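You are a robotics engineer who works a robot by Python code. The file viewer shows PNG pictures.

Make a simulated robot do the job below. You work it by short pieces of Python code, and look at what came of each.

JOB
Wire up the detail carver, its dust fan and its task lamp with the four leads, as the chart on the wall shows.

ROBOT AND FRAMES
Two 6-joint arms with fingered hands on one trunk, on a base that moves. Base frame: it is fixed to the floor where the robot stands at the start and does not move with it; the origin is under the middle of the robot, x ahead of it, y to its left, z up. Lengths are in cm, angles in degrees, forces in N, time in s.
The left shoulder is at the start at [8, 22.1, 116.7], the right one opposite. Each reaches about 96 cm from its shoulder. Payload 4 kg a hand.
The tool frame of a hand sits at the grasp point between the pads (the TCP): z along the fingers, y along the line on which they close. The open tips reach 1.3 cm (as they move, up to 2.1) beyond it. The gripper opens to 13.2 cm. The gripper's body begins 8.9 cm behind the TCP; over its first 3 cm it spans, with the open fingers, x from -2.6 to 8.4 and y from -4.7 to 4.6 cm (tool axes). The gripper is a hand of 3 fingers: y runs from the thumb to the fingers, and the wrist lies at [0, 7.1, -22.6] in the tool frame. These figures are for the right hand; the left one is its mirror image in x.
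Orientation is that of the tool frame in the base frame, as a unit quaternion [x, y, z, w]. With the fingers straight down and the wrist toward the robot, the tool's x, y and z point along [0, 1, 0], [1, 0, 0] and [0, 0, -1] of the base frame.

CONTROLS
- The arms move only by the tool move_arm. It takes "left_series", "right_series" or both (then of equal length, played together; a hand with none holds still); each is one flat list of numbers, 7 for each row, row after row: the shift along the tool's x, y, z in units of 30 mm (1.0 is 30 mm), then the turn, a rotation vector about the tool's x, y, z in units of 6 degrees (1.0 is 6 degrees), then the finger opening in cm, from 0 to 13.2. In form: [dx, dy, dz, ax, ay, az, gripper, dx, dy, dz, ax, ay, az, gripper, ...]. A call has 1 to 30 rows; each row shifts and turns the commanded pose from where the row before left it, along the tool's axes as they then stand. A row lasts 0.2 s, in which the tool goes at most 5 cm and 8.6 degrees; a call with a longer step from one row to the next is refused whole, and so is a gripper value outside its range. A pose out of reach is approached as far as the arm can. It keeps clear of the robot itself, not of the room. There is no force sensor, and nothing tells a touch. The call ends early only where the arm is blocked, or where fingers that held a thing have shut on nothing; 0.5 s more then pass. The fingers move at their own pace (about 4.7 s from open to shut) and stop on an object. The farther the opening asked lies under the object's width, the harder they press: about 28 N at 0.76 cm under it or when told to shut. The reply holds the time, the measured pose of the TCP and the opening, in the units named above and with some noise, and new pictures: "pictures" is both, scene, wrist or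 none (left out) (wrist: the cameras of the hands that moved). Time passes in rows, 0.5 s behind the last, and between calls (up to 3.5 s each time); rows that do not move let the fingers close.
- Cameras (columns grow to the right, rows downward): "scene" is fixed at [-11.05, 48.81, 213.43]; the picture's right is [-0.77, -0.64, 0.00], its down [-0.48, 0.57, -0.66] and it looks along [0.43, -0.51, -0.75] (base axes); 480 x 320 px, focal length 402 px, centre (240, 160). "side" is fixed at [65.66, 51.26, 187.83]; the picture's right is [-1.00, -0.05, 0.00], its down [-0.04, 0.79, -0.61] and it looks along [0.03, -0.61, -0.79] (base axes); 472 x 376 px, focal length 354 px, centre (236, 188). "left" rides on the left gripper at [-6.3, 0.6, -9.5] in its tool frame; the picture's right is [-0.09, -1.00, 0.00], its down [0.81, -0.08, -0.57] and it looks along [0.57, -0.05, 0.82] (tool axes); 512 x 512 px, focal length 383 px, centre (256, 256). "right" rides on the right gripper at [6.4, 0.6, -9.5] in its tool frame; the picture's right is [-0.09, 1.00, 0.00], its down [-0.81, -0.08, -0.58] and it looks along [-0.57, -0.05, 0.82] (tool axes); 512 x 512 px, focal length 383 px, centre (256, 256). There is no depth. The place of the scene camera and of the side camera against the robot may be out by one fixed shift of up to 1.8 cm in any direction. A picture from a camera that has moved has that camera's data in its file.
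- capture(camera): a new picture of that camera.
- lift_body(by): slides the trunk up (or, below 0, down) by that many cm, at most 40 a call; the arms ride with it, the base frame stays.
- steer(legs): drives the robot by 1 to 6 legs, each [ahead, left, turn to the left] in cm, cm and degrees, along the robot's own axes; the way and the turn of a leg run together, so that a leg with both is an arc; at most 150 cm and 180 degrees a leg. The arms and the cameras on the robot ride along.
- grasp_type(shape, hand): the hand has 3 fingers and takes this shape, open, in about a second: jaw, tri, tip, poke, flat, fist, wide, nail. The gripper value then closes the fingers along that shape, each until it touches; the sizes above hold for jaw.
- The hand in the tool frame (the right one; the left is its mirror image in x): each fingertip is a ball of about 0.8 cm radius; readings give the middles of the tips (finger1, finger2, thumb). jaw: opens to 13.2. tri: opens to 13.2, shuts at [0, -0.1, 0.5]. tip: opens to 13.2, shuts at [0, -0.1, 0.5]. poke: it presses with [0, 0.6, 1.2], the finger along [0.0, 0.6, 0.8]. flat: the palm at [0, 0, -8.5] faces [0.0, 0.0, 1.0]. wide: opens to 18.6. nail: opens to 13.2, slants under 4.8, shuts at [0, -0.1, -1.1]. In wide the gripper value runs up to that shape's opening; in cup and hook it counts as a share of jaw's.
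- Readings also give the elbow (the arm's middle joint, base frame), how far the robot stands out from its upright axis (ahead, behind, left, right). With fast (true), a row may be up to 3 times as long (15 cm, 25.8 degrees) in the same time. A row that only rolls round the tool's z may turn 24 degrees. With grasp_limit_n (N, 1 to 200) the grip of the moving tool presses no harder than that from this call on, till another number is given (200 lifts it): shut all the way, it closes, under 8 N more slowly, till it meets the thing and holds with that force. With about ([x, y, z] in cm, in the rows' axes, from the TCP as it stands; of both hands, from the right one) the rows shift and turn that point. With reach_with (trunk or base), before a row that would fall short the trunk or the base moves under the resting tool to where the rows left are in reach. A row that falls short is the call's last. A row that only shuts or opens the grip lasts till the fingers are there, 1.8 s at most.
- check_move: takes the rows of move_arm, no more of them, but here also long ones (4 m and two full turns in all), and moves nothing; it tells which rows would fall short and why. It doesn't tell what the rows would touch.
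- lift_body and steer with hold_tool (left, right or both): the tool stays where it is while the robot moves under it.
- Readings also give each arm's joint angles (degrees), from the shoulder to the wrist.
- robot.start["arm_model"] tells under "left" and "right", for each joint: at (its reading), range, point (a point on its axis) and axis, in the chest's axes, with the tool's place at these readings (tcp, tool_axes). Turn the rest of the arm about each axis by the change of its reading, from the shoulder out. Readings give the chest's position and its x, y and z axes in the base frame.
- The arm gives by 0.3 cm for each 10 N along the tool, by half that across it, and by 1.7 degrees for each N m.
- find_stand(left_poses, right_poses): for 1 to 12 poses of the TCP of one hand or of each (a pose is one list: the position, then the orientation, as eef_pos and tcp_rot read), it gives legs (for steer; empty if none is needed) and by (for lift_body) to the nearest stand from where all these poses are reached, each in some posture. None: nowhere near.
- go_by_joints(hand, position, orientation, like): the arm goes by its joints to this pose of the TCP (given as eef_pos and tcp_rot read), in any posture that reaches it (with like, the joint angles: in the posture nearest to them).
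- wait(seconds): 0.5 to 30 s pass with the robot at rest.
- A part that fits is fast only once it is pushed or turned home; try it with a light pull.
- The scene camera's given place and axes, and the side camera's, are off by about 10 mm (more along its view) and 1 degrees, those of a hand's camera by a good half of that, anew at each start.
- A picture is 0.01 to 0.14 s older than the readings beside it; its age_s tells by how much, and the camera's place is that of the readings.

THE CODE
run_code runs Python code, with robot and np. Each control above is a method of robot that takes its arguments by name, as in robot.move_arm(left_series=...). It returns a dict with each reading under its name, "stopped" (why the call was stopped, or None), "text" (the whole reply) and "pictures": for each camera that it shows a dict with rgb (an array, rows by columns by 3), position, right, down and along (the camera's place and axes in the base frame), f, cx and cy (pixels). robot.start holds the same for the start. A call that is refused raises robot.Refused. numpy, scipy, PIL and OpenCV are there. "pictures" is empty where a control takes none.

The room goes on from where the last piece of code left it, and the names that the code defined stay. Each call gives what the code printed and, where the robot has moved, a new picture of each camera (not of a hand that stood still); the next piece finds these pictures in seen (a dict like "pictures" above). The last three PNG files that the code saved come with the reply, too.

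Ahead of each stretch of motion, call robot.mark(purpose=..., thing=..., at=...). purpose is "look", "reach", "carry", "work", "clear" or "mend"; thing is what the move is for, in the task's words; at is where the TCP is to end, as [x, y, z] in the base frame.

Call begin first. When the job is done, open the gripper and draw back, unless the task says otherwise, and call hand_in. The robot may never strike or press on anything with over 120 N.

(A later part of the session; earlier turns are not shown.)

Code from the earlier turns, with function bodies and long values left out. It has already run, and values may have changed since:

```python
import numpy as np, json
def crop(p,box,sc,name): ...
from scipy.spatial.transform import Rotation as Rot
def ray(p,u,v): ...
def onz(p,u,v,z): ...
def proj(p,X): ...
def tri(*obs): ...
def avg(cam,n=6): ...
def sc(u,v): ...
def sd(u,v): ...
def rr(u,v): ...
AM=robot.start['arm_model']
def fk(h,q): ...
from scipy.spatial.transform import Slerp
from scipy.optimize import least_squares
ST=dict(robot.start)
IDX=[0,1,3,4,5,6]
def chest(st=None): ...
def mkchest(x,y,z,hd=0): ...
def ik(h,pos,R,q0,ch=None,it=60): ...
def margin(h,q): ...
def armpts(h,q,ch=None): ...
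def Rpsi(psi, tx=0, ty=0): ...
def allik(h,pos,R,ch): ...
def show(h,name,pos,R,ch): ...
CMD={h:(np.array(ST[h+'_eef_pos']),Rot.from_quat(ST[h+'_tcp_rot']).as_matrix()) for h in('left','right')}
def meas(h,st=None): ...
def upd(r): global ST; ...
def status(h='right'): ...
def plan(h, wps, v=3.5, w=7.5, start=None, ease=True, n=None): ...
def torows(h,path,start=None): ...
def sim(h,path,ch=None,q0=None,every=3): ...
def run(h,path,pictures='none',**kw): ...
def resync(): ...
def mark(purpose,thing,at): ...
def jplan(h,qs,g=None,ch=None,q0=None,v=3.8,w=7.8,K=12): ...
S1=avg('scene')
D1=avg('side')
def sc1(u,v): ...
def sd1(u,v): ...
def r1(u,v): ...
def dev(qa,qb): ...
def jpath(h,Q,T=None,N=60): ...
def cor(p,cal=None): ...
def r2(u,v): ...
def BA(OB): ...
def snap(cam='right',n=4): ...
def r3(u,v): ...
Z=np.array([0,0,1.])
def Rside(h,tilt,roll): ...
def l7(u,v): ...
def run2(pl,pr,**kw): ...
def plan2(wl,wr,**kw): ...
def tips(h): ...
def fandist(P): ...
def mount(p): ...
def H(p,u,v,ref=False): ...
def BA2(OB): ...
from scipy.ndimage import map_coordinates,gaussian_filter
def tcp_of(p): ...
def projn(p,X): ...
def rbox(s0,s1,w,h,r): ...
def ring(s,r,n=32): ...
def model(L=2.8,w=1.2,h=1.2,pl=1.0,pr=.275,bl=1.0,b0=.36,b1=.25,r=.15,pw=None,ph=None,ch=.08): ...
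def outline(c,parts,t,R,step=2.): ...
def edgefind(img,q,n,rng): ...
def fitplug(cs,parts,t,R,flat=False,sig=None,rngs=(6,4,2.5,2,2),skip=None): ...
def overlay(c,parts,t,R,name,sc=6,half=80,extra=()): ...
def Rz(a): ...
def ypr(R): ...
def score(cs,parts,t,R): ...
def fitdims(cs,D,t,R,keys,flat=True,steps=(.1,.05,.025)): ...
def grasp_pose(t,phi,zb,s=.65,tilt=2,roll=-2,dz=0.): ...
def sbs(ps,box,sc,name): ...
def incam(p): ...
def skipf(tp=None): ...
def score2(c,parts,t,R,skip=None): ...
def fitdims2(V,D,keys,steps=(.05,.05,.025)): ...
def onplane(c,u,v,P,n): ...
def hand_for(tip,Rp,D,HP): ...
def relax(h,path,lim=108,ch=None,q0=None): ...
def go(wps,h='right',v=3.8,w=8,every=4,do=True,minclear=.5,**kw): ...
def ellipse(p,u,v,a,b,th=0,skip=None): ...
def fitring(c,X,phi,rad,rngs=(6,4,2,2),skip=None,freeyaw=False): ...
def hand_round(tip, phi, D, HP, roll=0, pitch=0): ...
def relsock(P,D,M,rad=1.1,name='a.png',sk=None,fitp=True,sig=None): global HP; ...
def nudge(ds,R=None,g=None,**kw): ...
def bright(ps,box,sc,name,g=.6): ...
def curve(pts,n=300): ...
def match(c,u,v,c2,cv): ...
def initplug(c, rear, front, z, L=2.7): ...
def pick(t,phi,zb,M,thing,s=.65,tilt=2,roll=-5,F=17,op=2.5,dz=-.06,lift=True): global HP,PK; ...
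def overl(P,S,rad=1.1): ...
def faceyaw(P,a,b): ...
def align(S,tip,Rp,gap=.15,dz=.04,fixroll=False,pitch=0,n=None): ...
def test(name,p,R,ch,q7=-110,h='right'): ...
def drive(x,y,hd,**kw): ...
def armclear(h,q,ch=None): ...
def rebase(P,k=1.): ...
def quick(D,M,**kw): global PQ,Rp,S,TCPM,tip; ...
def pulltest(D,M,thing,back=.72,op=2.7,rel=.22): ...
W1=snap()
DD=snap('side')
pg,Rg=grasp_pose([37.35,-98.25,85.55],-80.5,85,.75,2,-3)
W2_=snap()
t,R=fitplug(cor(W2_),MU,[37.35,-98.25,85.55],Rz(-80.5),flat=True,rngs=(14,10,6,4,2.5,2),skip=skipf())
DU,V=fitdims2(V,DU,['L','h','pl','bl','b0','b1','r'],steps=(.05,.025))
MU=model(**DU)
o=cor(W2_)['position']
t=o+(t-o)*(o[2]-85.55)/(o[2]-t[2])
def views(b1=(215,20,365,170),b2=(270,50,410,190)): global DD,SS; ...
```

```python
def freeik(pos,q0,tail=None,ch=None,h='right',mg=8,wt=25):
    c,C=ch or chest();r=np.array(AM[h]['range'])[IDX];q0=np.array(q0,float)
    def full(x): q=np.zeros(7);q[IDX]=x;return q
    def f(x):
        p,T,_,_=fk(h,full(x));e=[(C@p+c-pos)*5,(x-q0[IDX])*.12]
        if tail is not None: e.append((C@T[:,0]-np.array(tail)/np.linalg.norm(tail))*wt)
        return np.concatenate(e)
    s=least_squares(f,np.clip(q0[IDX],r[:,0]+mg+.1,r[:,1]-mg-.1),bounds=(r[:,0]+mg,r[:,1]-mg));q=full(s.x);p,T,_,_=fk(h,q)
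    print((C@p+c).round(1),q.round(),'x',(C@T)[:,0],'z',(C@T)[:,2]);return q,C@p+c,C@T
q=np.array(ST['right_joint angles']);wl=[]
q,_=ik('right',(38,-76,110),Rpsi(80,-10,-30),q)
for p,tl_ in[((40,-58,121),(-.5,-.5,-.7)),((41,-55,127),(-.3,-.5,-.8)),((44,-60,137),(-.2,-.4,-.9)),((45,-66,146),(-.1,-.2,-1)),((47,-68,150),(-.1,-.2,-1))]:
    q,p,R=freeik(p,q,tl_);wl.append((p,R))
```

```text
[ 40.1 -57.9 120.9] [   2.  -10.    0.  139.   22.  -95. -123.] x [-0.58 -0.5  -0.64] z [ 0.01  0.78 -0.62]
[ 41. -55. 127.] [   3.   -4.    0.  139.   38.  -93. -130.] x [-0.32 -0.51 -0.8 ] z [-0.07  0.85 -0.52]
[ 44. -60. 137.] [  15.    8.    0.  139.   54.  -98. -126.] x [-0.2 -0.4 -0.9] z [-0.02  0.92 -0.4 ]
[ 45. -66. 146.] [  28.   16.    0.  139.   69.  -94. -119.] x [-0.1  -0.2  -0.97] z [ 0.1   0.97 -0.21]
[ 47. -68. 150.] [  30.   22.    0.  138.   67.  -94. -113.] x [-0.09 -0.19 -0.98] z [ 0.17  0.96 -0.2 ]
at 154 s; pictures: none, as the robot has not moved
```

```python
mark('carry','white lead, out of the yellow loop',(45,-66,146))
ok=go([((37.5,-92,98),Rpsi(45,-14,-10)),((39,-75,110),Rpsi(105,-18,-24)),wl[0],wl[1]],v=3.5)
views()
```

```text
0 [ 37.6 -98.5  89. ] [  35.    8.    0.   74.  -28. -104.  -48.] e 0.0 m 11 elb [ 15. -77. 121.] wr [ 42. -96. 112.]
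4 [ 37.5 -92.6  97.3] [ 30.  -8.   0. 106. -28. -98. -73.] e 0.0 m 17 elb [  7. -71. 119.] wr [ 36. -89. 121.]
8 [ 38.  -84.5 103.9] [ 24. -17.   0. 124. -21. -91. -93.] e 0.0 m 23 elb [  1. -69. 120.] wr [ 32. -83. 127.]
12 [ 39.  -74.7 110.2] [  13.  -21.    0.  136.  -11.  -87. -109.] e 0.0 m 11 elb [ -2. -70. 121.] wr [ 30. -77. 132.]
16 [ 39.7 -62.5 117. ] [   4.  -16.    0.  140.   10.  -91. -118.] e 0.0 m 7 elb [  1. -71. 120.] wr [ 32. -74. 136.]
20 [ 40.8 -55.4 125.7] [   2.   -6.    0.  139.   34.  -93. -128.] e 0.0 m 8 elb [  8. -72. 119.] wr [ 35. -73. 140.]
21 [ 41. -55. 127.] [   3.   -4.    0.  139.   38.  -93. -130.] e 0.0 m 8 elb [  9. -72. 119.] wr [ 36. -73. 141.]
rows 22 margin 6.8 arm-fan 11.7 every row is in reach
right t 158.8 pos [ 41.04 -55.   126.88] err [ 0.02 -0.02 -0.11] rot err [-0.   -0.01 -0.05] grip 1.46 q [2.8, -4.7, 0.0, 139.2, 37.5, -92.4, -129.9] chest [0.31, -49.67, 157.19] base [0.2, -49.88, -0.5] 
  tips [[1.21, 1.38, -1.02], [-1.23, 1.39, -1.08], [0.04, -1.53, -1.4]]
at 159 s; pictures: scene, right, side, b.png, c.png
```

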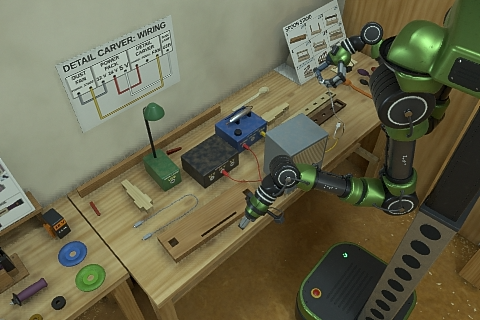

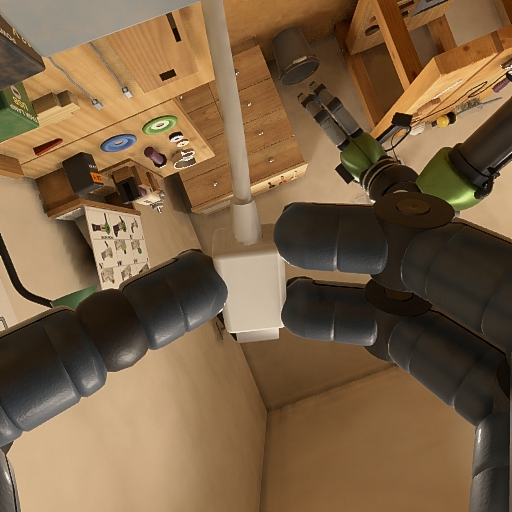

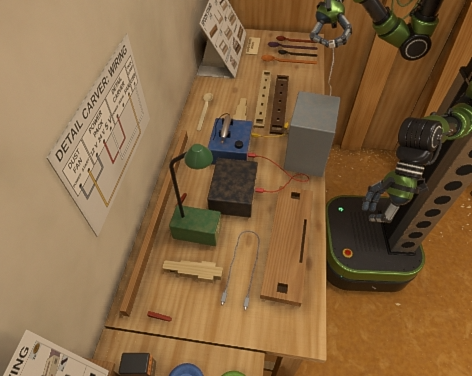

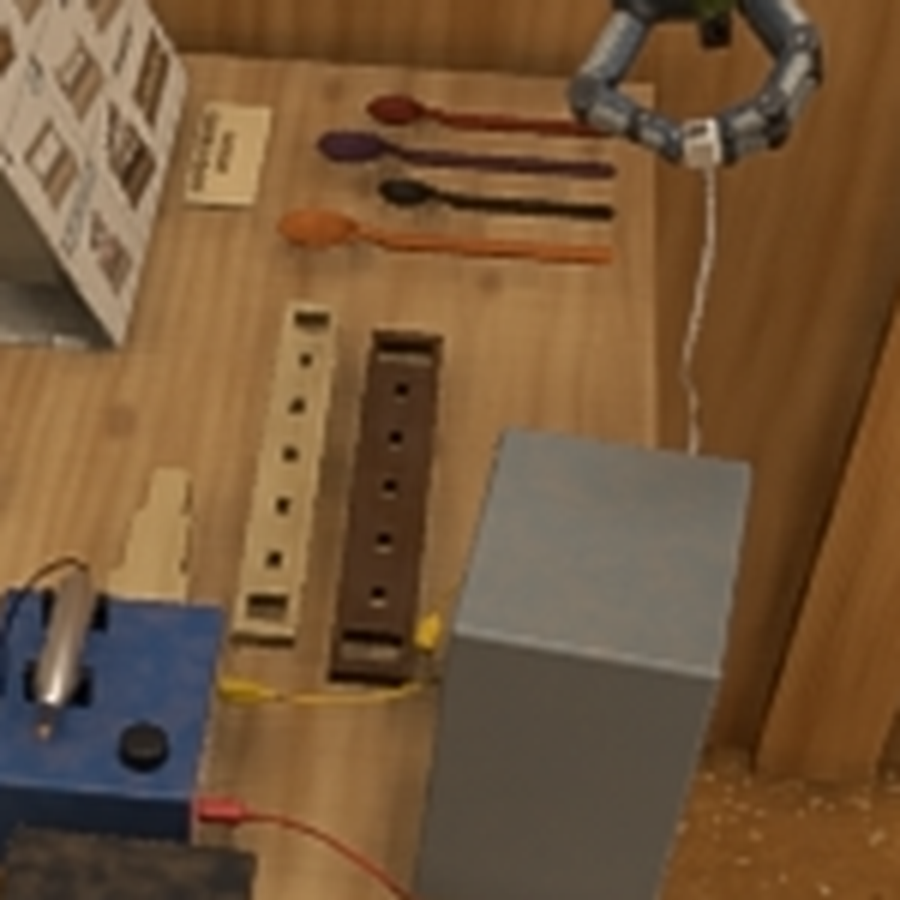

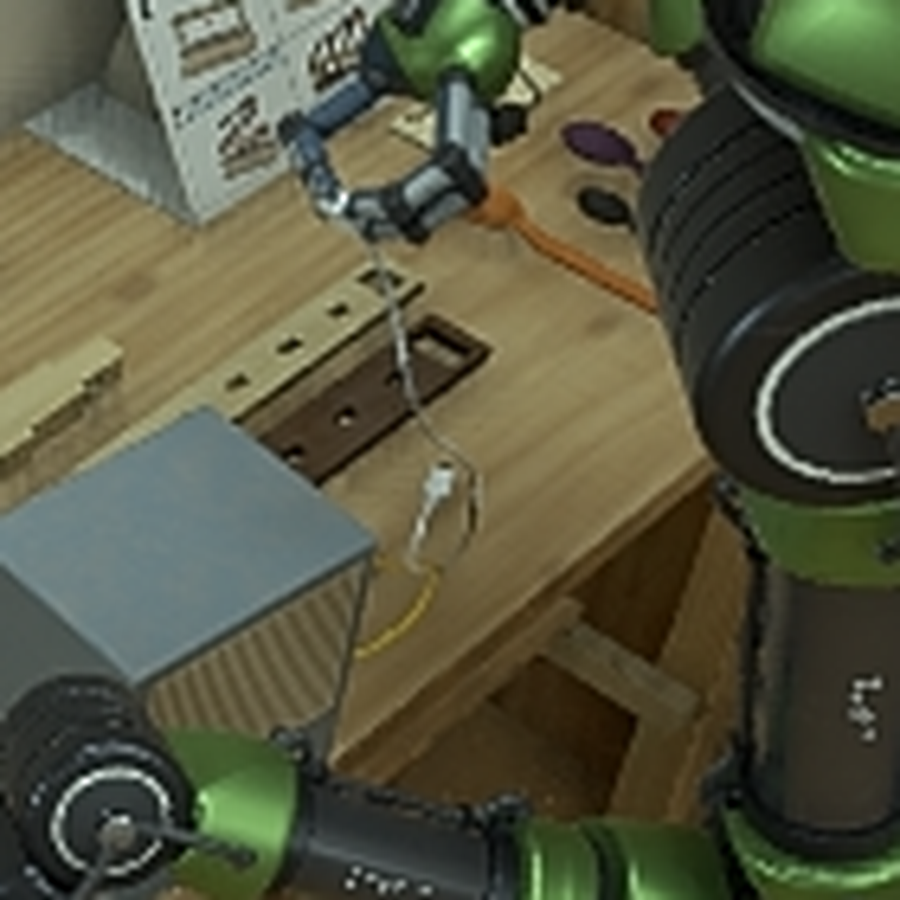

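```python
ok=go([wl[2],((wl[2][0]+wl[3][0])/2,Slerp([0,1],Rot.from_matrix([wl[2][1],wl[3][1]]))(.5).as_matrix())],v=3,every=0)
views(b2=(280,60,390,180))
```

```text
rows 7 margin 7.6 arm-fan 19.5 every row is in reach
right t 161.1 pos [ 44.65 -62.83 141.52] err [0.12 0.15 0.04] rot err [0.05 0.01 0.01] grip 1.46 q [22.3, 11.5, 0.0, 140.0, 62.1, -96.4, -122.4] chest [0.35, -49.71, 157.19] base [0.2, -49.88, -0.5] 
  tips [[1.21, 1.38, -1.02], [-1.23, 1.39, -1.08], [0.04, -1.53, -1.4]]
at 162 s; pictures: scene, right, side, b.png, c.png
```

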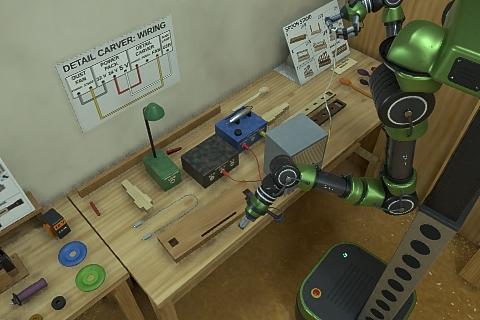

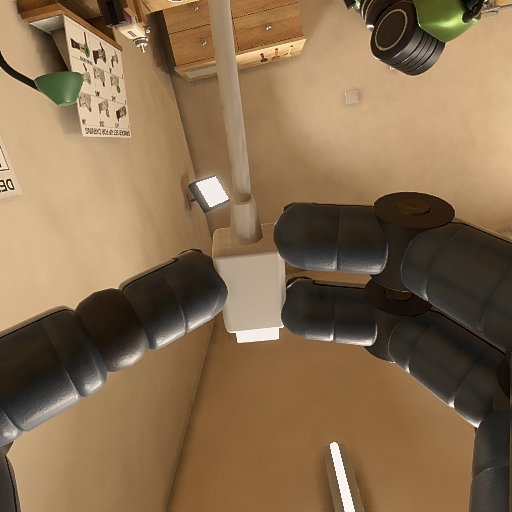

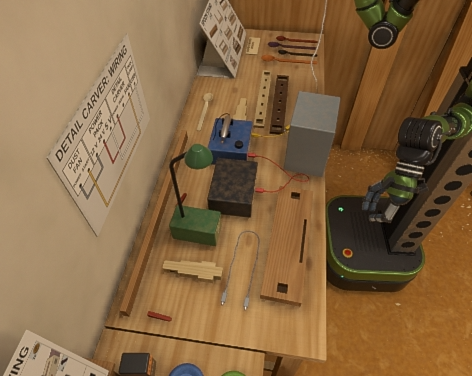

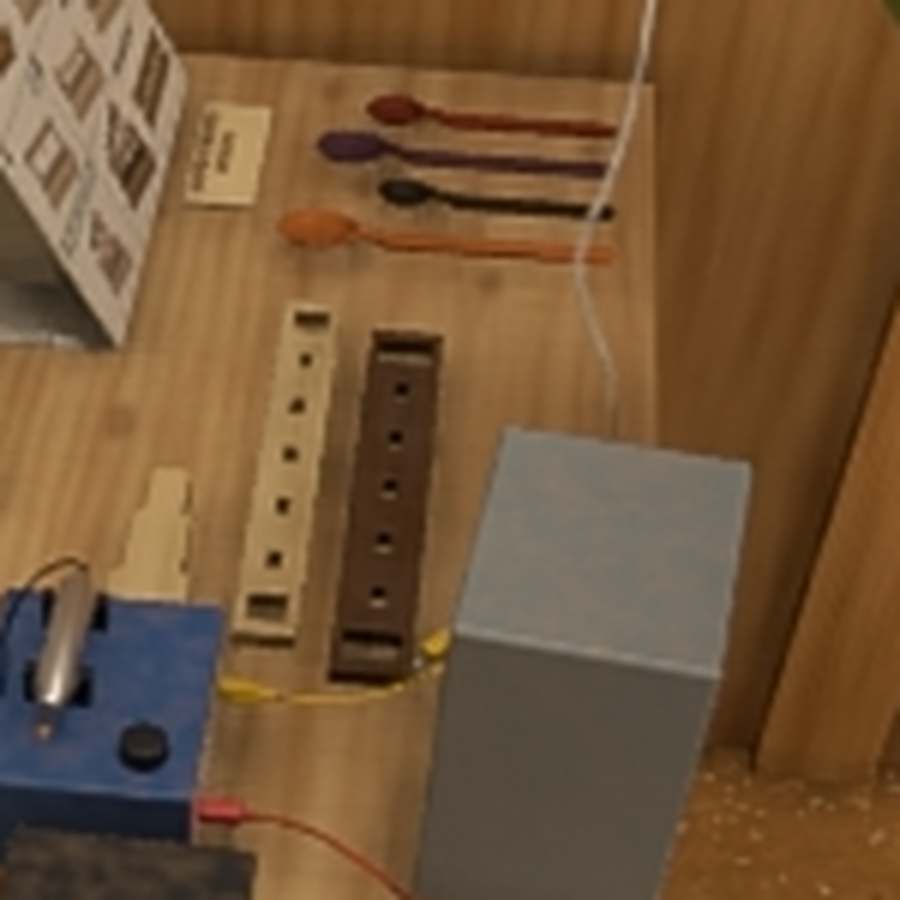

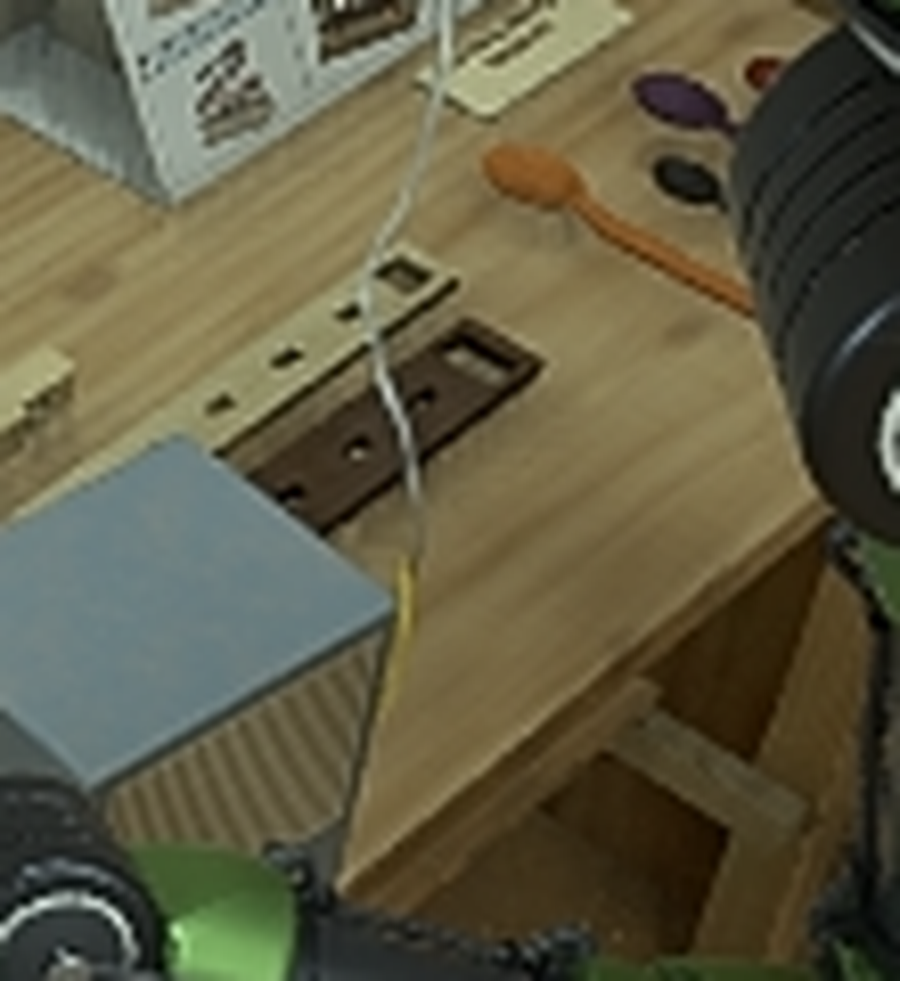

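```python
q,p,R=freeik((45,-72,151),ST['right_joint angles'],(-.1,-.2,-1))
ok=go([(p,R)],v=2.5,every=0)
views(b2=(280,60,390,180))
```

```text
[ 45. -72. 151.] [  38.   24.    0.  139.   72.  -96. -113.] x [-0.09 -0.19 -0.98] z [ 0.21  0.95 -0.21]
rows 7 margin 6.9 arm-fan 24.8 every row is in reach
right t 163.6 pos [ 45.11 -71.89 150.81] err [ 0.09  0.1  -0.17] rot err [-0.08 -0.2  -0.16] grip 1.46 q [38.1, 23.5, 0.0, 139.6, 72.3, -95.8, -112.5] chest [0.43, -49.88, 157.15] base [0.2, -49.88, -0.5] 
  tips [[1.21, 1.38, -1.02], [-1.23, 1.39, -1.08], [0.04, -1.53, -1.4]]
at 164 s; pictures: scene, right, side, b.png, c.png
```

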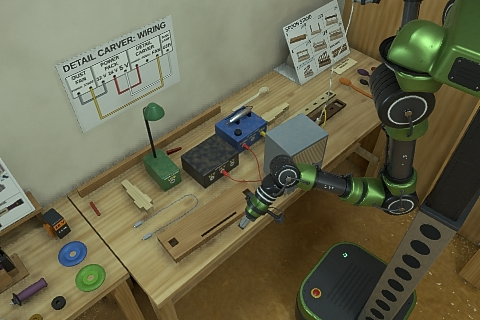

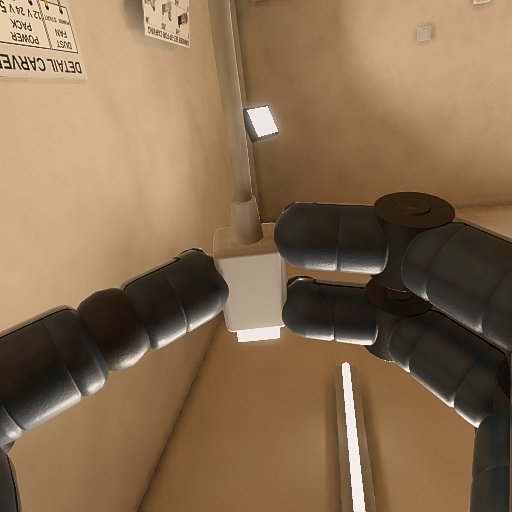

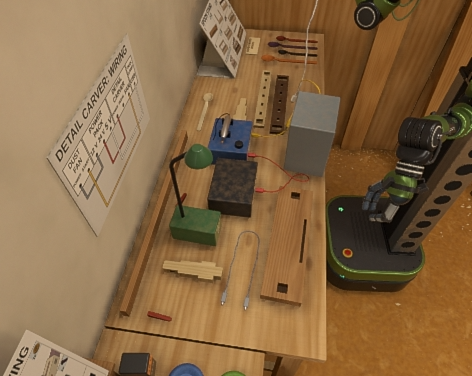

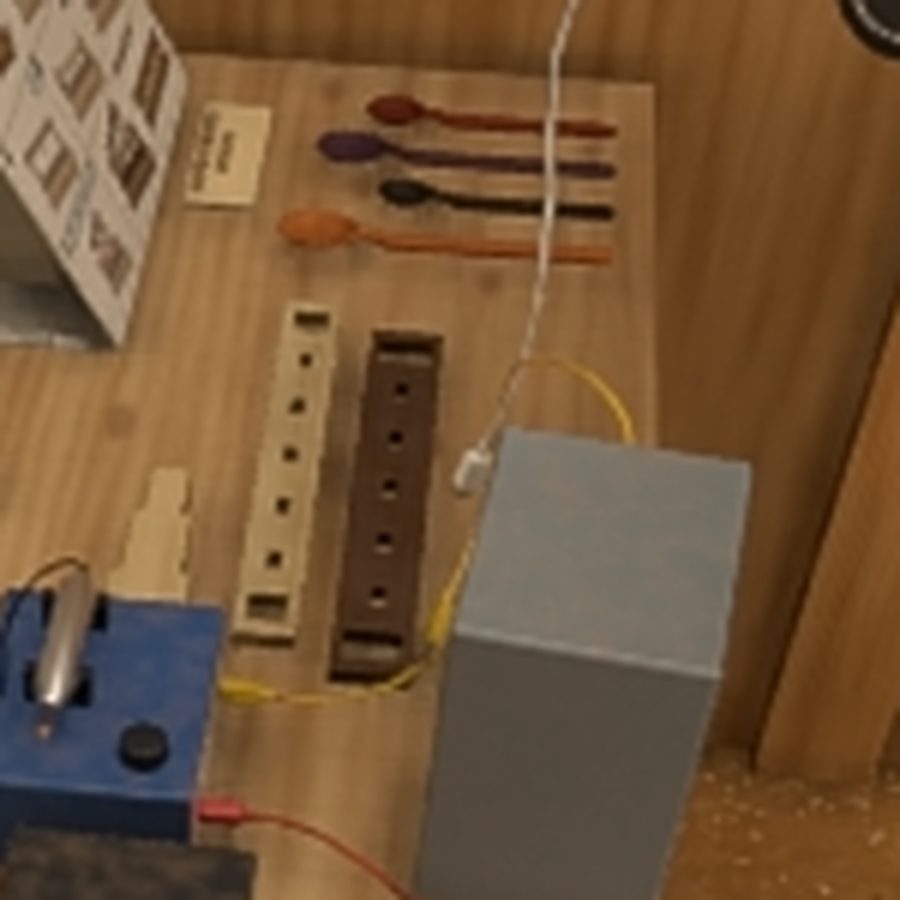

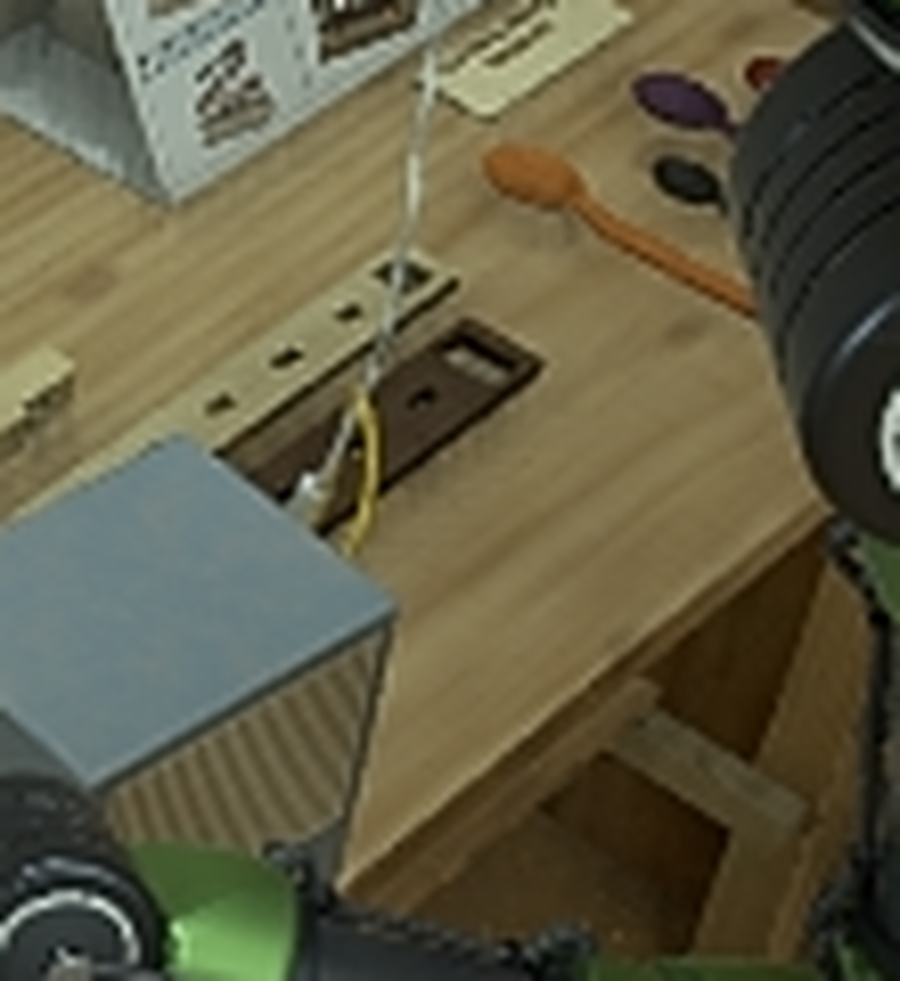

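```python
def two(a,b,b1=(215,20,365,170),b2=(280,60,390,180)):
    s1=900/(b1[2]-b1[0]);s2=900/(b2[2]-b2[0]);return tri((cor(DD),b1[0]+a[0]/s1,b1[1]+a[1]/s1),(cor(SS),b2[0]+b[0]/s2,b2[1]+b[1]/s2))
print(two((472,468),(305,492)),two((527,360),(362,395)),two((627,430),(355,548)),two((600,385),(378,470)))
DD=snap('side',12);SS=snap('scene',12);crop(DD,(275,60,335,140),14,'b.png');crop(SS,(300,90,345,140),20,'c.png')
```

```text
(array([ 48.79, -71.07,  94.59]), [0.19846505745183166, 0.19846505745183518]) (array([ 46.2 , -70.26, 103.67]), [0.063788566119578, 0.06378856611957215]) (array([ 40.51, -60.97, 104.25]), [0.859871830538462, 0.859871830538474]) (array([ 42.05, -65.03, 105.1 ]), [0.4605001374202678, 0.46050013742028834])
at 164 s; pictures: b.png, c.png
```

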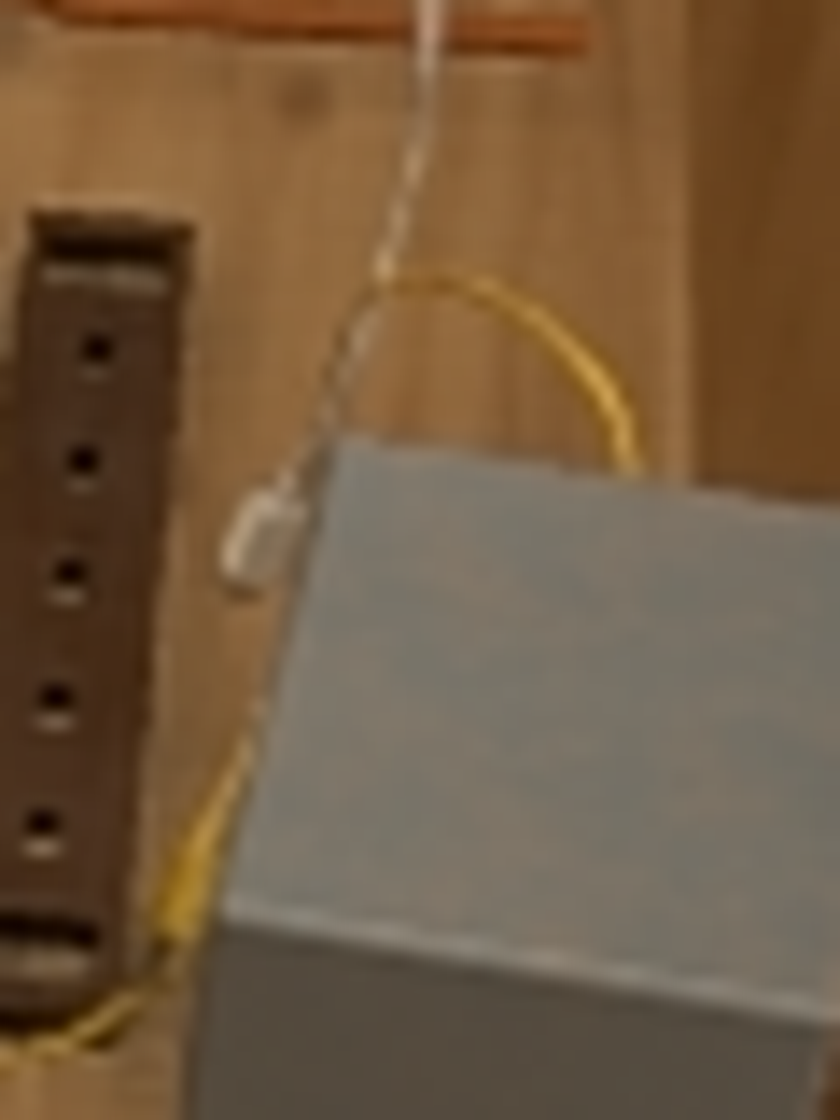

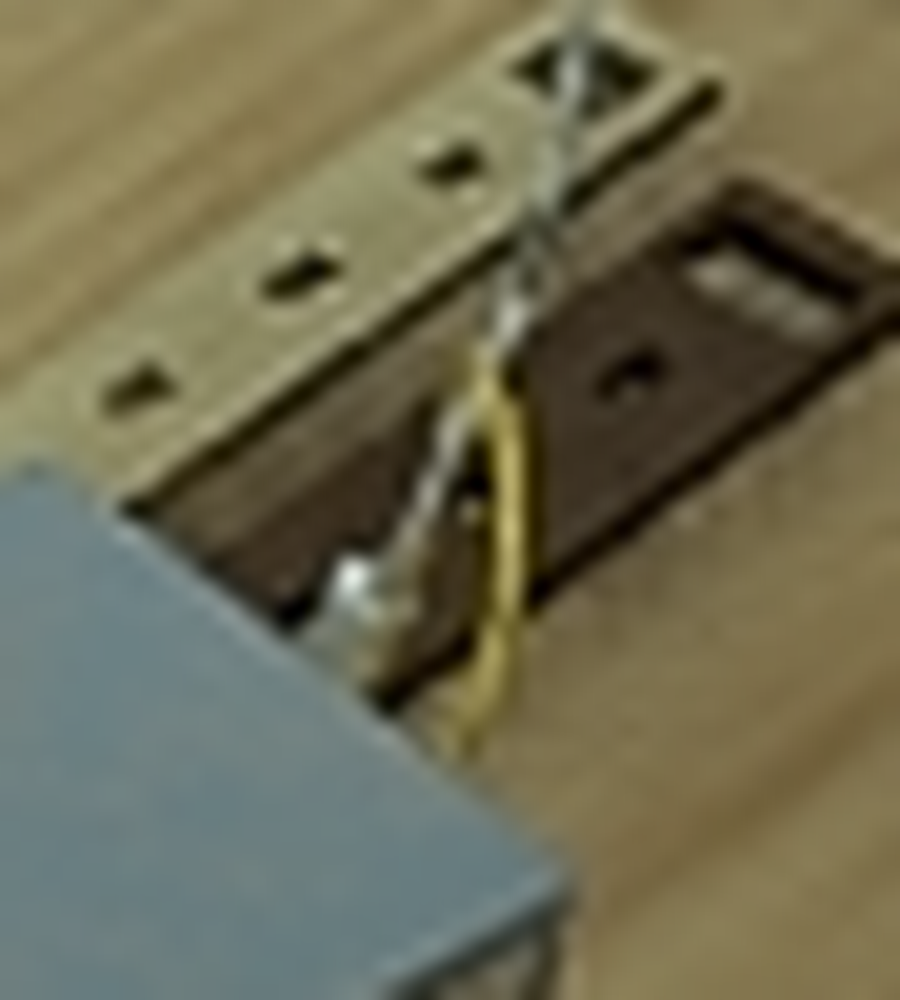

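```python
q,p,R=freeik((52,-73,160),ST['right_joint angles'],(-.1,-.2,-1));q,p2,R2_=freeik((54,-70,170),q,(-.1,-.2,-1))
mark('carry','white lead, out of the yellow loop',p2)
ok=go([(p,R),(p2,R2_)],v=2.5,every=0)
views(b1=(215,0,365,150),b2=(280,40,390,160))
```

```text
[ 52. -73. 160.] [  33.   41.    0.  130.   64.  -96. -105.] x [-0.08 -0.18 -0.98] z [ 0.29  0.94 -0.2 ]
[ 54. -70. 170.] [  27.   58.    0.  122.   61. -100.  -96.] x [-0.07 -0.18 -0.98] z [ 0.27  0.94 -0.2 ]
rows 10 margin 9.0 arm-fan 30.3 every row is in reach
right t 167.5 pos [ 53.87 -69.9  169.88] err [-0.13  0.11 -0.1 ] rot err [ 0.17 -0.06 -0.47] grip 1.4 q [27.7, 57.5, 0.0, 123.4, 61.2, -99.6, -95.5] chest [0.33, -49.83, 157.01] base [0.2, -49.88, -0.5] 
  tips [[1.21, 1.38, -1.02], [-1.23, 1.39, -1.08], [0.04, -1.53, -1.4]]
at 168 s; pictures: scene, right, side, b.png, c.png
```

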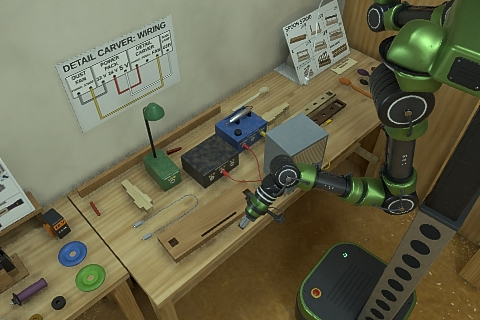

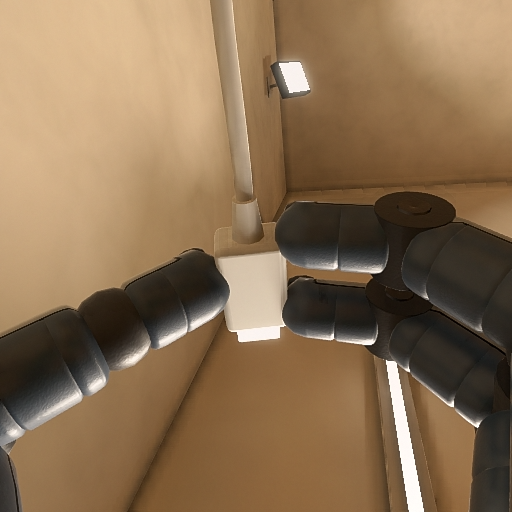

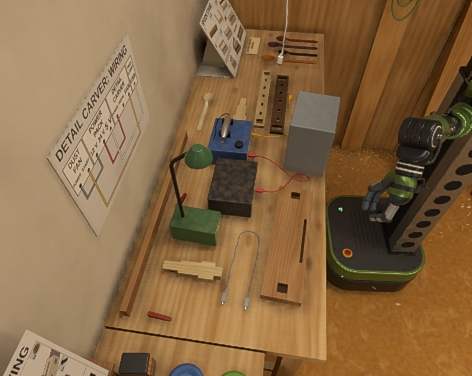

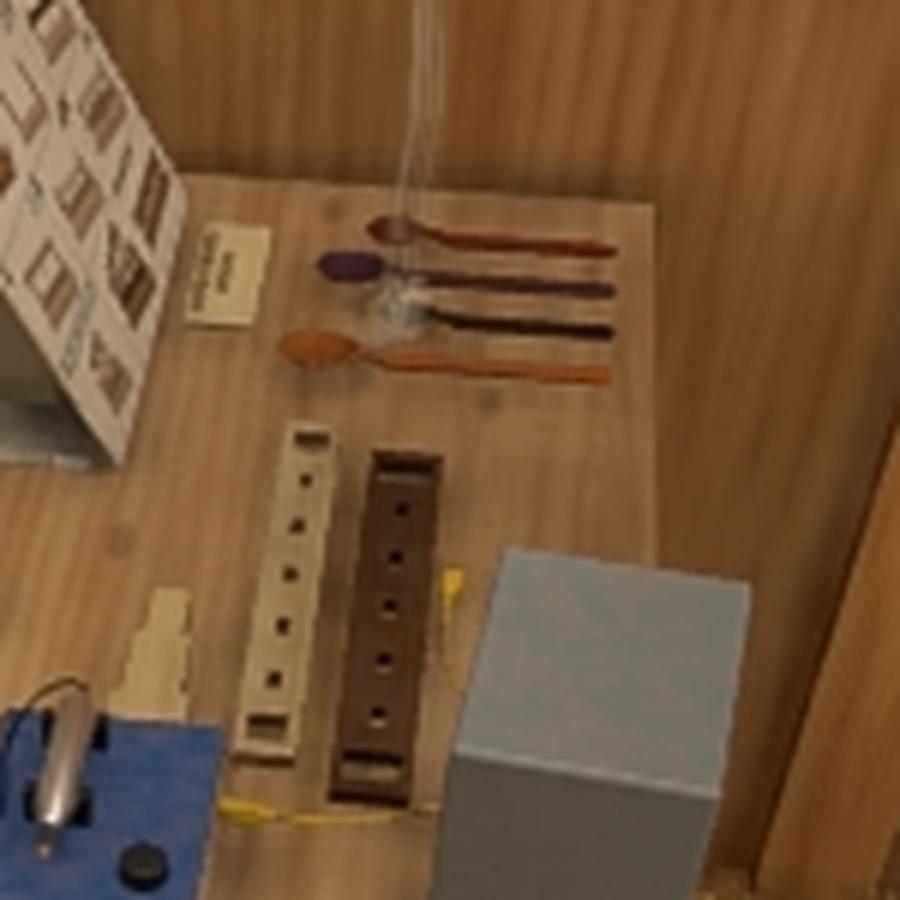

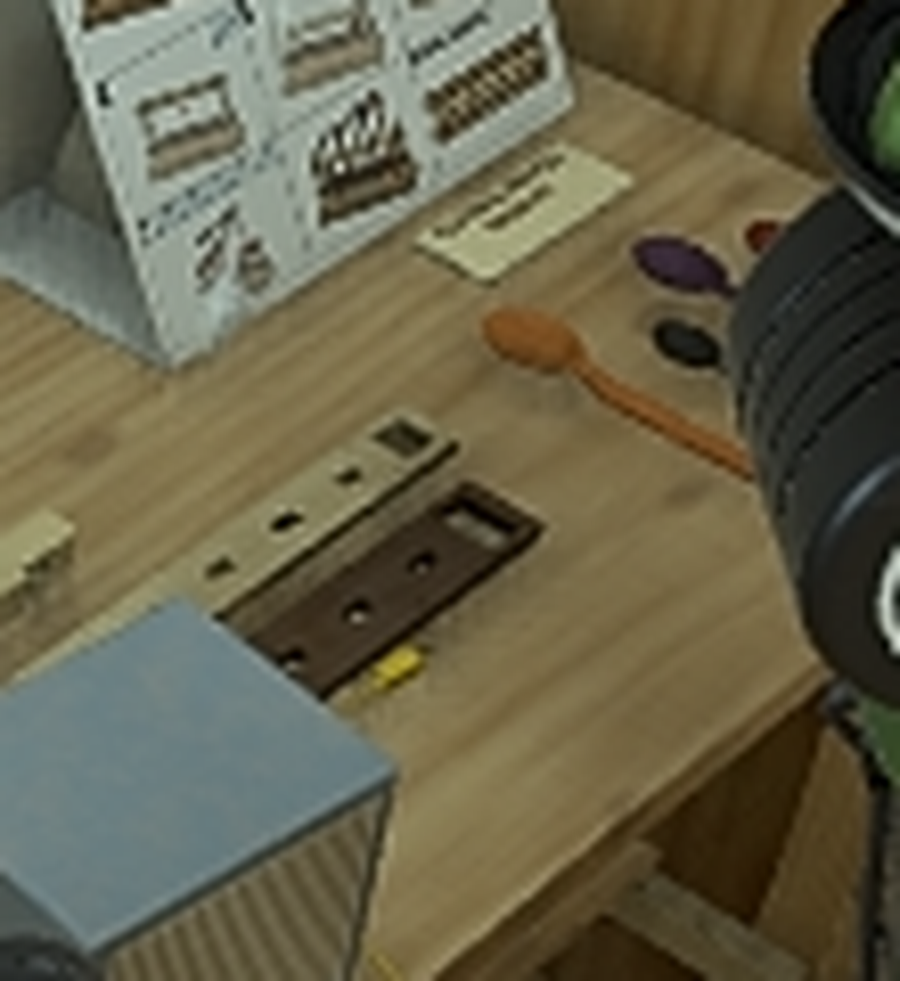

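```python
mark('carry','white lead, first plug to power pack 5 V',(60,-31.4,88.5))
r=drive(8,2,20)
def freeik2(pos,q0,R,wt=40,mg=8):
    c,C=chest();r=np.array(AM['right']['range'])[IDX];q0=np.array(q0,float)
    def full(x): q=np.zeros(7);q[IDX]=x;return q
    def f(x):
        p,T,_,_=fk('right',full(x));T=C@T;return np.r_[(C@p+c-pos)*5,(x-q0[IDX])*.05,(T[:,1]-R[:,1])*wt,(T[:,0]-R[:,0])*wt*.35]
    s=least_squares(f,np.clip(q0[IDX],r[:,0]+mg+.1,r[:,1]-mg-.1),bounds=(r[:,0]+mg,r[:,1]-mg));q=full(s.x);p,T,_,_=fk('right',q)
    print((C@p+c).round(1),q.round(),'x',(C@T)[:,0],'y',(C@T)[:,1]);return q,C@p+c,C@T
q=ST['right_joint angles']
q,pA,RA=freeik2((58,3,160),q,Rpsi(125,0,-75));q,pB,RB=freeik2((54,3,150),q,Rpsi(80,0,-75))
for p,R in[((59,0,142),Rpsi(80,0,-65)),((60,-12,128),Rpsi(75,0,-50)),((56,-24,112),Rpsi(75,0,-25))]: q,_,_=freeik2(p,q,R)
```

```text
right t 171.7 pos [ 65.26   2.04 169.81] err [0. 0. 0.] rot err [0. 0. 0.] grip 1.42 q [27.6, 57.6, 0.0, 123.4, 61.2, -99.8, -95.6] chest [8.17, 1.71, 157.19] base [7.81, 1.89, 21.1] 
  tips [[1.21, 1.38, -1.02], [-1.23, 1.39, -1.08], [0.04, -1.53, -1.4]]
[ 60.3   2.8 160.4] [  26.   43.    0.  139.   57. -107.  -90.] x [-0.15 -0.23 -0.96] y [-0.99  0.    0.15]
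[ 56.5   3.  149.4] [  28.   20.    0.  139.   67. -107.  -80.] x [-0.6  -0.13 -0.79] y [-0.78 -0.14  0.61]
[ 61.8  -0.1 140.8] [  29.   13.    0.  139.   46. -107.  -87.] x [-0.68 -0.08 -0.73] y [-0.72  0.21  0.66]
[ 63.1 -12.6 125.4] [  35.   -0.    0.  139.   13. -107.  -97.] x [-0.84  0.02 -0.55] y [-0.37  0.71  0.59]
[ 56. -24. 112.] [  18.  -15.    0.  133.  -46. -104.  -81.] x [-0.89  0.24 -0.4 ] y [0.26 0.97 0.01]
at 172 s; pictures: scene, right, left, side
```

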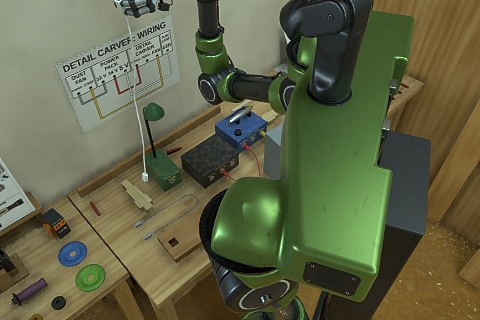

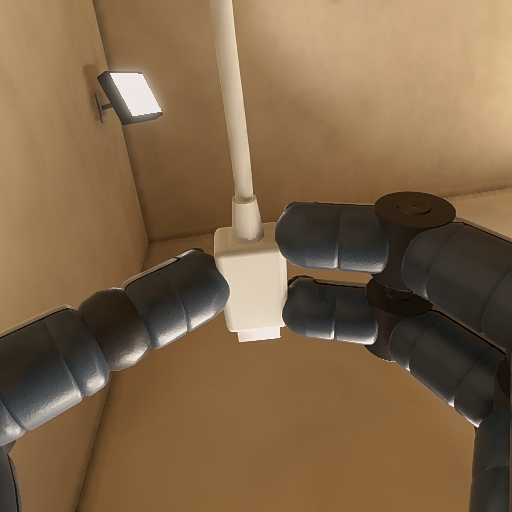

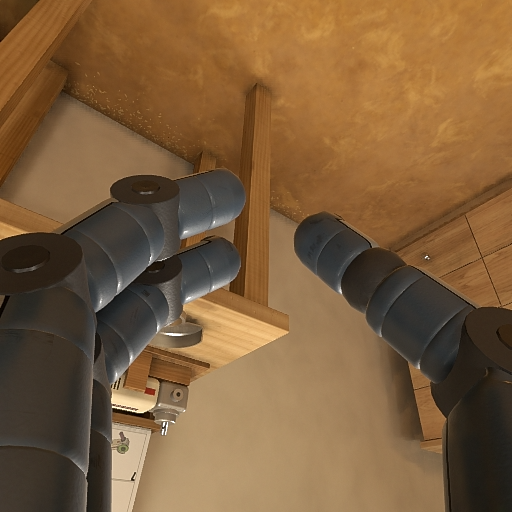

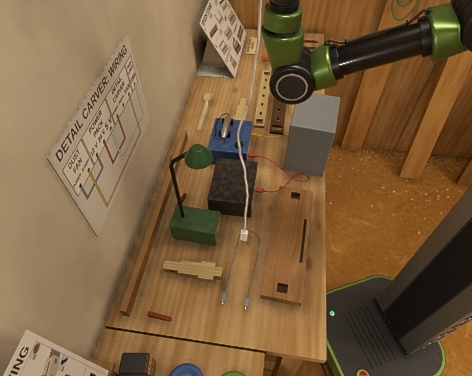

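```python
qn=np.array(ST['right_joint angles'])
for R,nm in[(Rpsi(85,0,-80),'85/80'),(Rpsi(85,0,-65),'85/65'),(Rpsi(75,0,-90),'75/90')]:
    for p in[(54,3,149)]:
        q,e=ik('right',p,R,[-50,10,0,135,-90,-95,-60]);print(nm,q.round(),e)
for p,R in[((58,1,143),Rpsi(85,0,-72)),((61,-6,134),Rpsi(80,0,-60)),((61,-16,124),Rpsi(78,0,-45)),((59,-24,112),Rpsi(78,0,-28))]:
    q,e=ik('right',p,R,q);print(p,q.round(),e)
a=robot.capture(camera='side')['pictures']['side'];b=robot.capture(camera='scene')['pictures']['scene'];crop(a,(215,200,275,260),8,'a.png');crop(b,(115,150,175,210),8,'b.png')
print(tri((cor(D1),244,236),(cor(S1),145.5,177)))
```

```text
85/80 [ -51.   16.    0.  143. -113. -107.  -77.] 0.003279497258883585
85/65 [ -48.   27.    0.  143. -113. -113.  -97.] 0.002386601711026099
75/90 [ -50.   14.    0.  135. -122. -108.  -64.] 0.0001713212815150518
(58, 1, 143) [ -41.   11.    0.  142. -100. -110.  -75.] 0.0009078759680590191
(61, -6, 134) [ -25.    2.    0.  141.  -84. -114.  -71.] 0.00011072232032583392
(61, -16, 124) [  -3.   -9.    0.  141.  -62. -109.  -72.] 0.005579714006211372
(59, -24, 112) [ 18. -14.   0. 131. -46. -98. -80.] 0.00499639676425542
(array([ 66.92,   6.44, 113.01]), [0.07098625504554912, 0.07098625504555627])
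at 175 s; pictures: a.png, b.png
```

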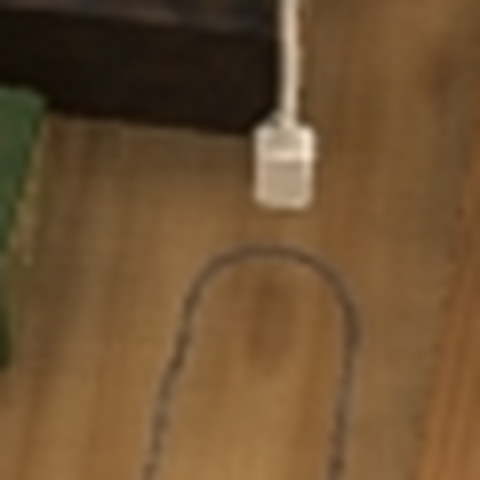

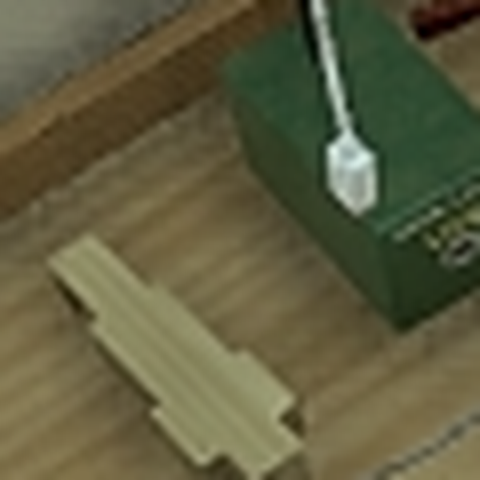

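```python
Rn=CMD['right'][1];print(Rn)
wps=[((71.5,6,165),Rpsi(150,0,-82)),((72.5,6,163),Rpsi(118,0,-85)),((64,2,161),Rpsi(80,0,-86))]
pr=plan('right',wps,v=2.5,w=6);qe_,m=sim('right',pr,every=2)
print(robot.check_move(right_series=sum(torows('right',pr),[]))['text'])
ch=mkchest(-2.5,2,147,21);q=qe_
for p,R in[((53,3,147),Rpsi(80,0,-86)),((58,1,143),Rpsi(80,0,-78)),((61,-6,134),Rpsi(78,0,-66)),((61,-16,124),Rpsi(78,0,-50)),((59,-24,112),Rpsi(78,0,-28)),((60,-31.4,88.5),Rpsi(84,-5)),((73,-9,88.5),Rpsi(82,-5)),((72.6,11,84.7),Rpsi(170))]:
    q,e=ik('right',p,R,q,ch);print(p,q.round(),round(e,2),round(armclear('right',q,ch),1))
```

```text
[[-0.   -1.   -0.08]
 [-0.2  -0.08  0.98]
 [-0.98  0.02 -0.2 ]]
0 [ 66.    2.5 169.3] [  26.   56.    0.  124.   57. -100.  -96.] e 0.0 m 15 elb [ 56. -19. 140.] wr [ 60. -20. 174.]
2 [ 68.7   4.4 167.4] [ 21.  52.   0. 130.  40. -99. -95.] e 0.0 m 16 elb [ 55. -16. 137.] wr [ 58. -16. 171.]
4 [ 70.7   5.7 165.9] [ 14.  48.   0. 134.  22. -99. -95.] e 0.0 m 13 elb [ 53. -13. 135.] wr [ 56. -12. 169.]
6 [ 71.7   6.  164.7] [  7.  45.   0. 138.   3. -99. -95.] e 0.0 m 9 elb [ 52.  -9. 133.] wr [ 54.  -9. 168.]
8 [ 72.2   6.  164. ] [ -1.  43.   0. 140. -17. -98. -95.] e 0.0 m 7 elb [ 49.  -6. 132.] wr [ 51.  -5. 167.]
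10 [ 72.5   6.  163.3] [-10.  41.   0. 140. -37. -94. -94.] e 0.0 m 7 elb [ 47.  -2. 131.] wr [ 50.  -1. 165.]
12 [ 72.2   5.9 162.7] [-18.  39.   0. 137. -56. -92. -90.] e 0.0 m 10 elb [ 44.   0. 131.] wr [ 49.   4. 165.]
14 [ 70.3   4.9 162. ] [-25.  38.   0. 135. -75. -92. -87.] e 0.0 m 12 elb [ 42.   2. 130.] wr [ 47.   8. 164.]
16 [ 67.    3.4 161.4] [-31.  38.   0. 134. -93. -94. -84.] e 0.0 m 13 elb [ 39.   4. 130.] wr [ 45.  11. 163.]
18 [ 64.   2. 161.] [ -35.   37.    0.  133. -105.  -96.  -83.] e 0.0 m 14 elb [ 38.   5. 130.] wr [ 43.  13. 163.]
every row is in reach
right fingertips at the last pose, as now bent (base frame): [[63.1, 3.5, 159.9], [63.3, 3.5, 162.3], [62.4, 0.7, 161.1]]
(53, 3, 147) [ -36.   31.    0.  133. -106.  -98.  -77.] 0.0 35.5
(58, 1, 143) [ -27.   30.    0.  131.  -96. -102.  -79.] 0.0 32.6
(61, -6, 134) [ -15.   23.    0.  132.  -82. -106.  -79.] 0.0 26.4
(61, -16, 124) [   3.   14.    0.  134.  -63. -108.  -85.] 0.0 21.1
(59, -24, 112) [  19.   10.    0.  125.  -49. -109.  -94.] 0.0 11.9
(60, -31.4, 88.5) [ 33.  16.   0.  79. -35. -91. -98.] 0.0 5.0
(73, -9, 88.5) [ 10.  46.   0.  29. -33. -88. -66.] 0.0 24.1
(72.6, 11, 84.7) [  -7.   45.    0.   23.  -37.  -41. -120.] 0.01 30.6
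at 177 s; pictures: scene, side
```

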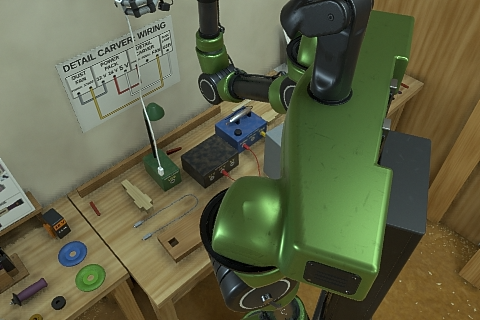

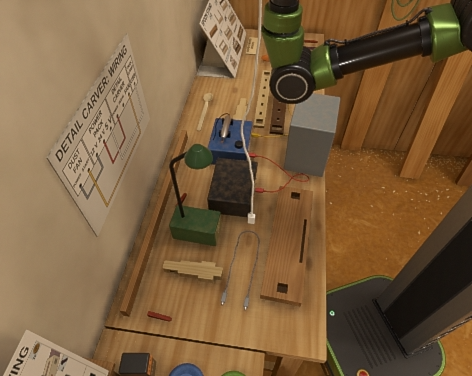

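```python
mark('carry','white lead, free end onto the board',(53,3,147))
run('right',pr)
drive(-1,2,21)
upd(robot.lift_body(by=-10));resync();status()
import time
def track(n=14,box=(235,215,315,300)):
    out=[];fr=[]
    for i in range(n):
        t0=time.time();r=robot.capture(camera='side');p=r['pictures']['side'];im=p['rgb'][box[1]:box[3],box[0]:box[2]].astype(float)
        m=gaussian_filter(im[...,2],1.8);v,u=np.unravel_index(m.argmax(),m.shape);out.append((t0,u+box[0]+.5,v+box[1]+.5));fr.append(p)
    o=np.array(out);o[:,0]-=o[0,0];print(o.T,r['taken'] if 'taken' in r else '');sbs(fr[:4],box,4,'a.png');return o
o=track()
```

```text
right t 181.7 pos [ 64.08   1.93 161.02] err [ 0.08 -0.07  0.02] rot err [-0.08  0.24  0.18] grip 1.41 q [-34.8, 37.2, 0.0, 133.4, -104.8, -95.6, -83.6] chest [7.95, 1.72, 157.14] base [7.81, 1.88, 21.1] 
  tips [[1.21, 1.38, -1.02], [-1.23, 1.39, -1.08], [0.04, -1.53, -1.4]]
right t 183.8 pos [ 55.71   1.89 160.89] err [0. 0. 0.] rot err [0. 0. 0.] grip 1.41 q [-34.6, 37.2, 0.0, 133.3, -104.6, -95.6, -83.5] chest [-0.51, 1.98, 157.18] base [-1.1, 1.57, 20.5] 
  tips [[1.21, 1.38, -1.02], [-1.23, 1.39, -1.08], [0.04, -1.53, -1.4]]
right t 185.6 pos [ 55.4    1.93 151.02] err [0. 0. 0.] rot err [0. 0. 0.] grip 1.41 q [-34.6, 37.4, 0.0, 133.3, -104.6, -95.6, -83.7] chest [-0.81, 1.93, 147.1] base [-1.12, 1.57, 20.5] 
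  tips [[1.21, 1.38, -1.02], [-1.23, 1.39, -1.08], [0.04, -1.53, -1.4]]
[[  0.     0.92   1.66   2.37   3.04   3.9    4.88   5.81   6.73   7.75
    8.98  10.26  11.74  12.99]
 [296.5  301.5  305.5  308.5  309.5  309.5  308.5  307.5  307.5  306.5
  306.5  305.5  305.5  305.5 ]
 [258.5  258.5  258.5  258.5  257.5  258.5  258.5  258.5  258.5  258.5
  258.5  258.5  258.5  258.5 ]]
at 187 s; pictures: scene, right, left, side, a.png
```

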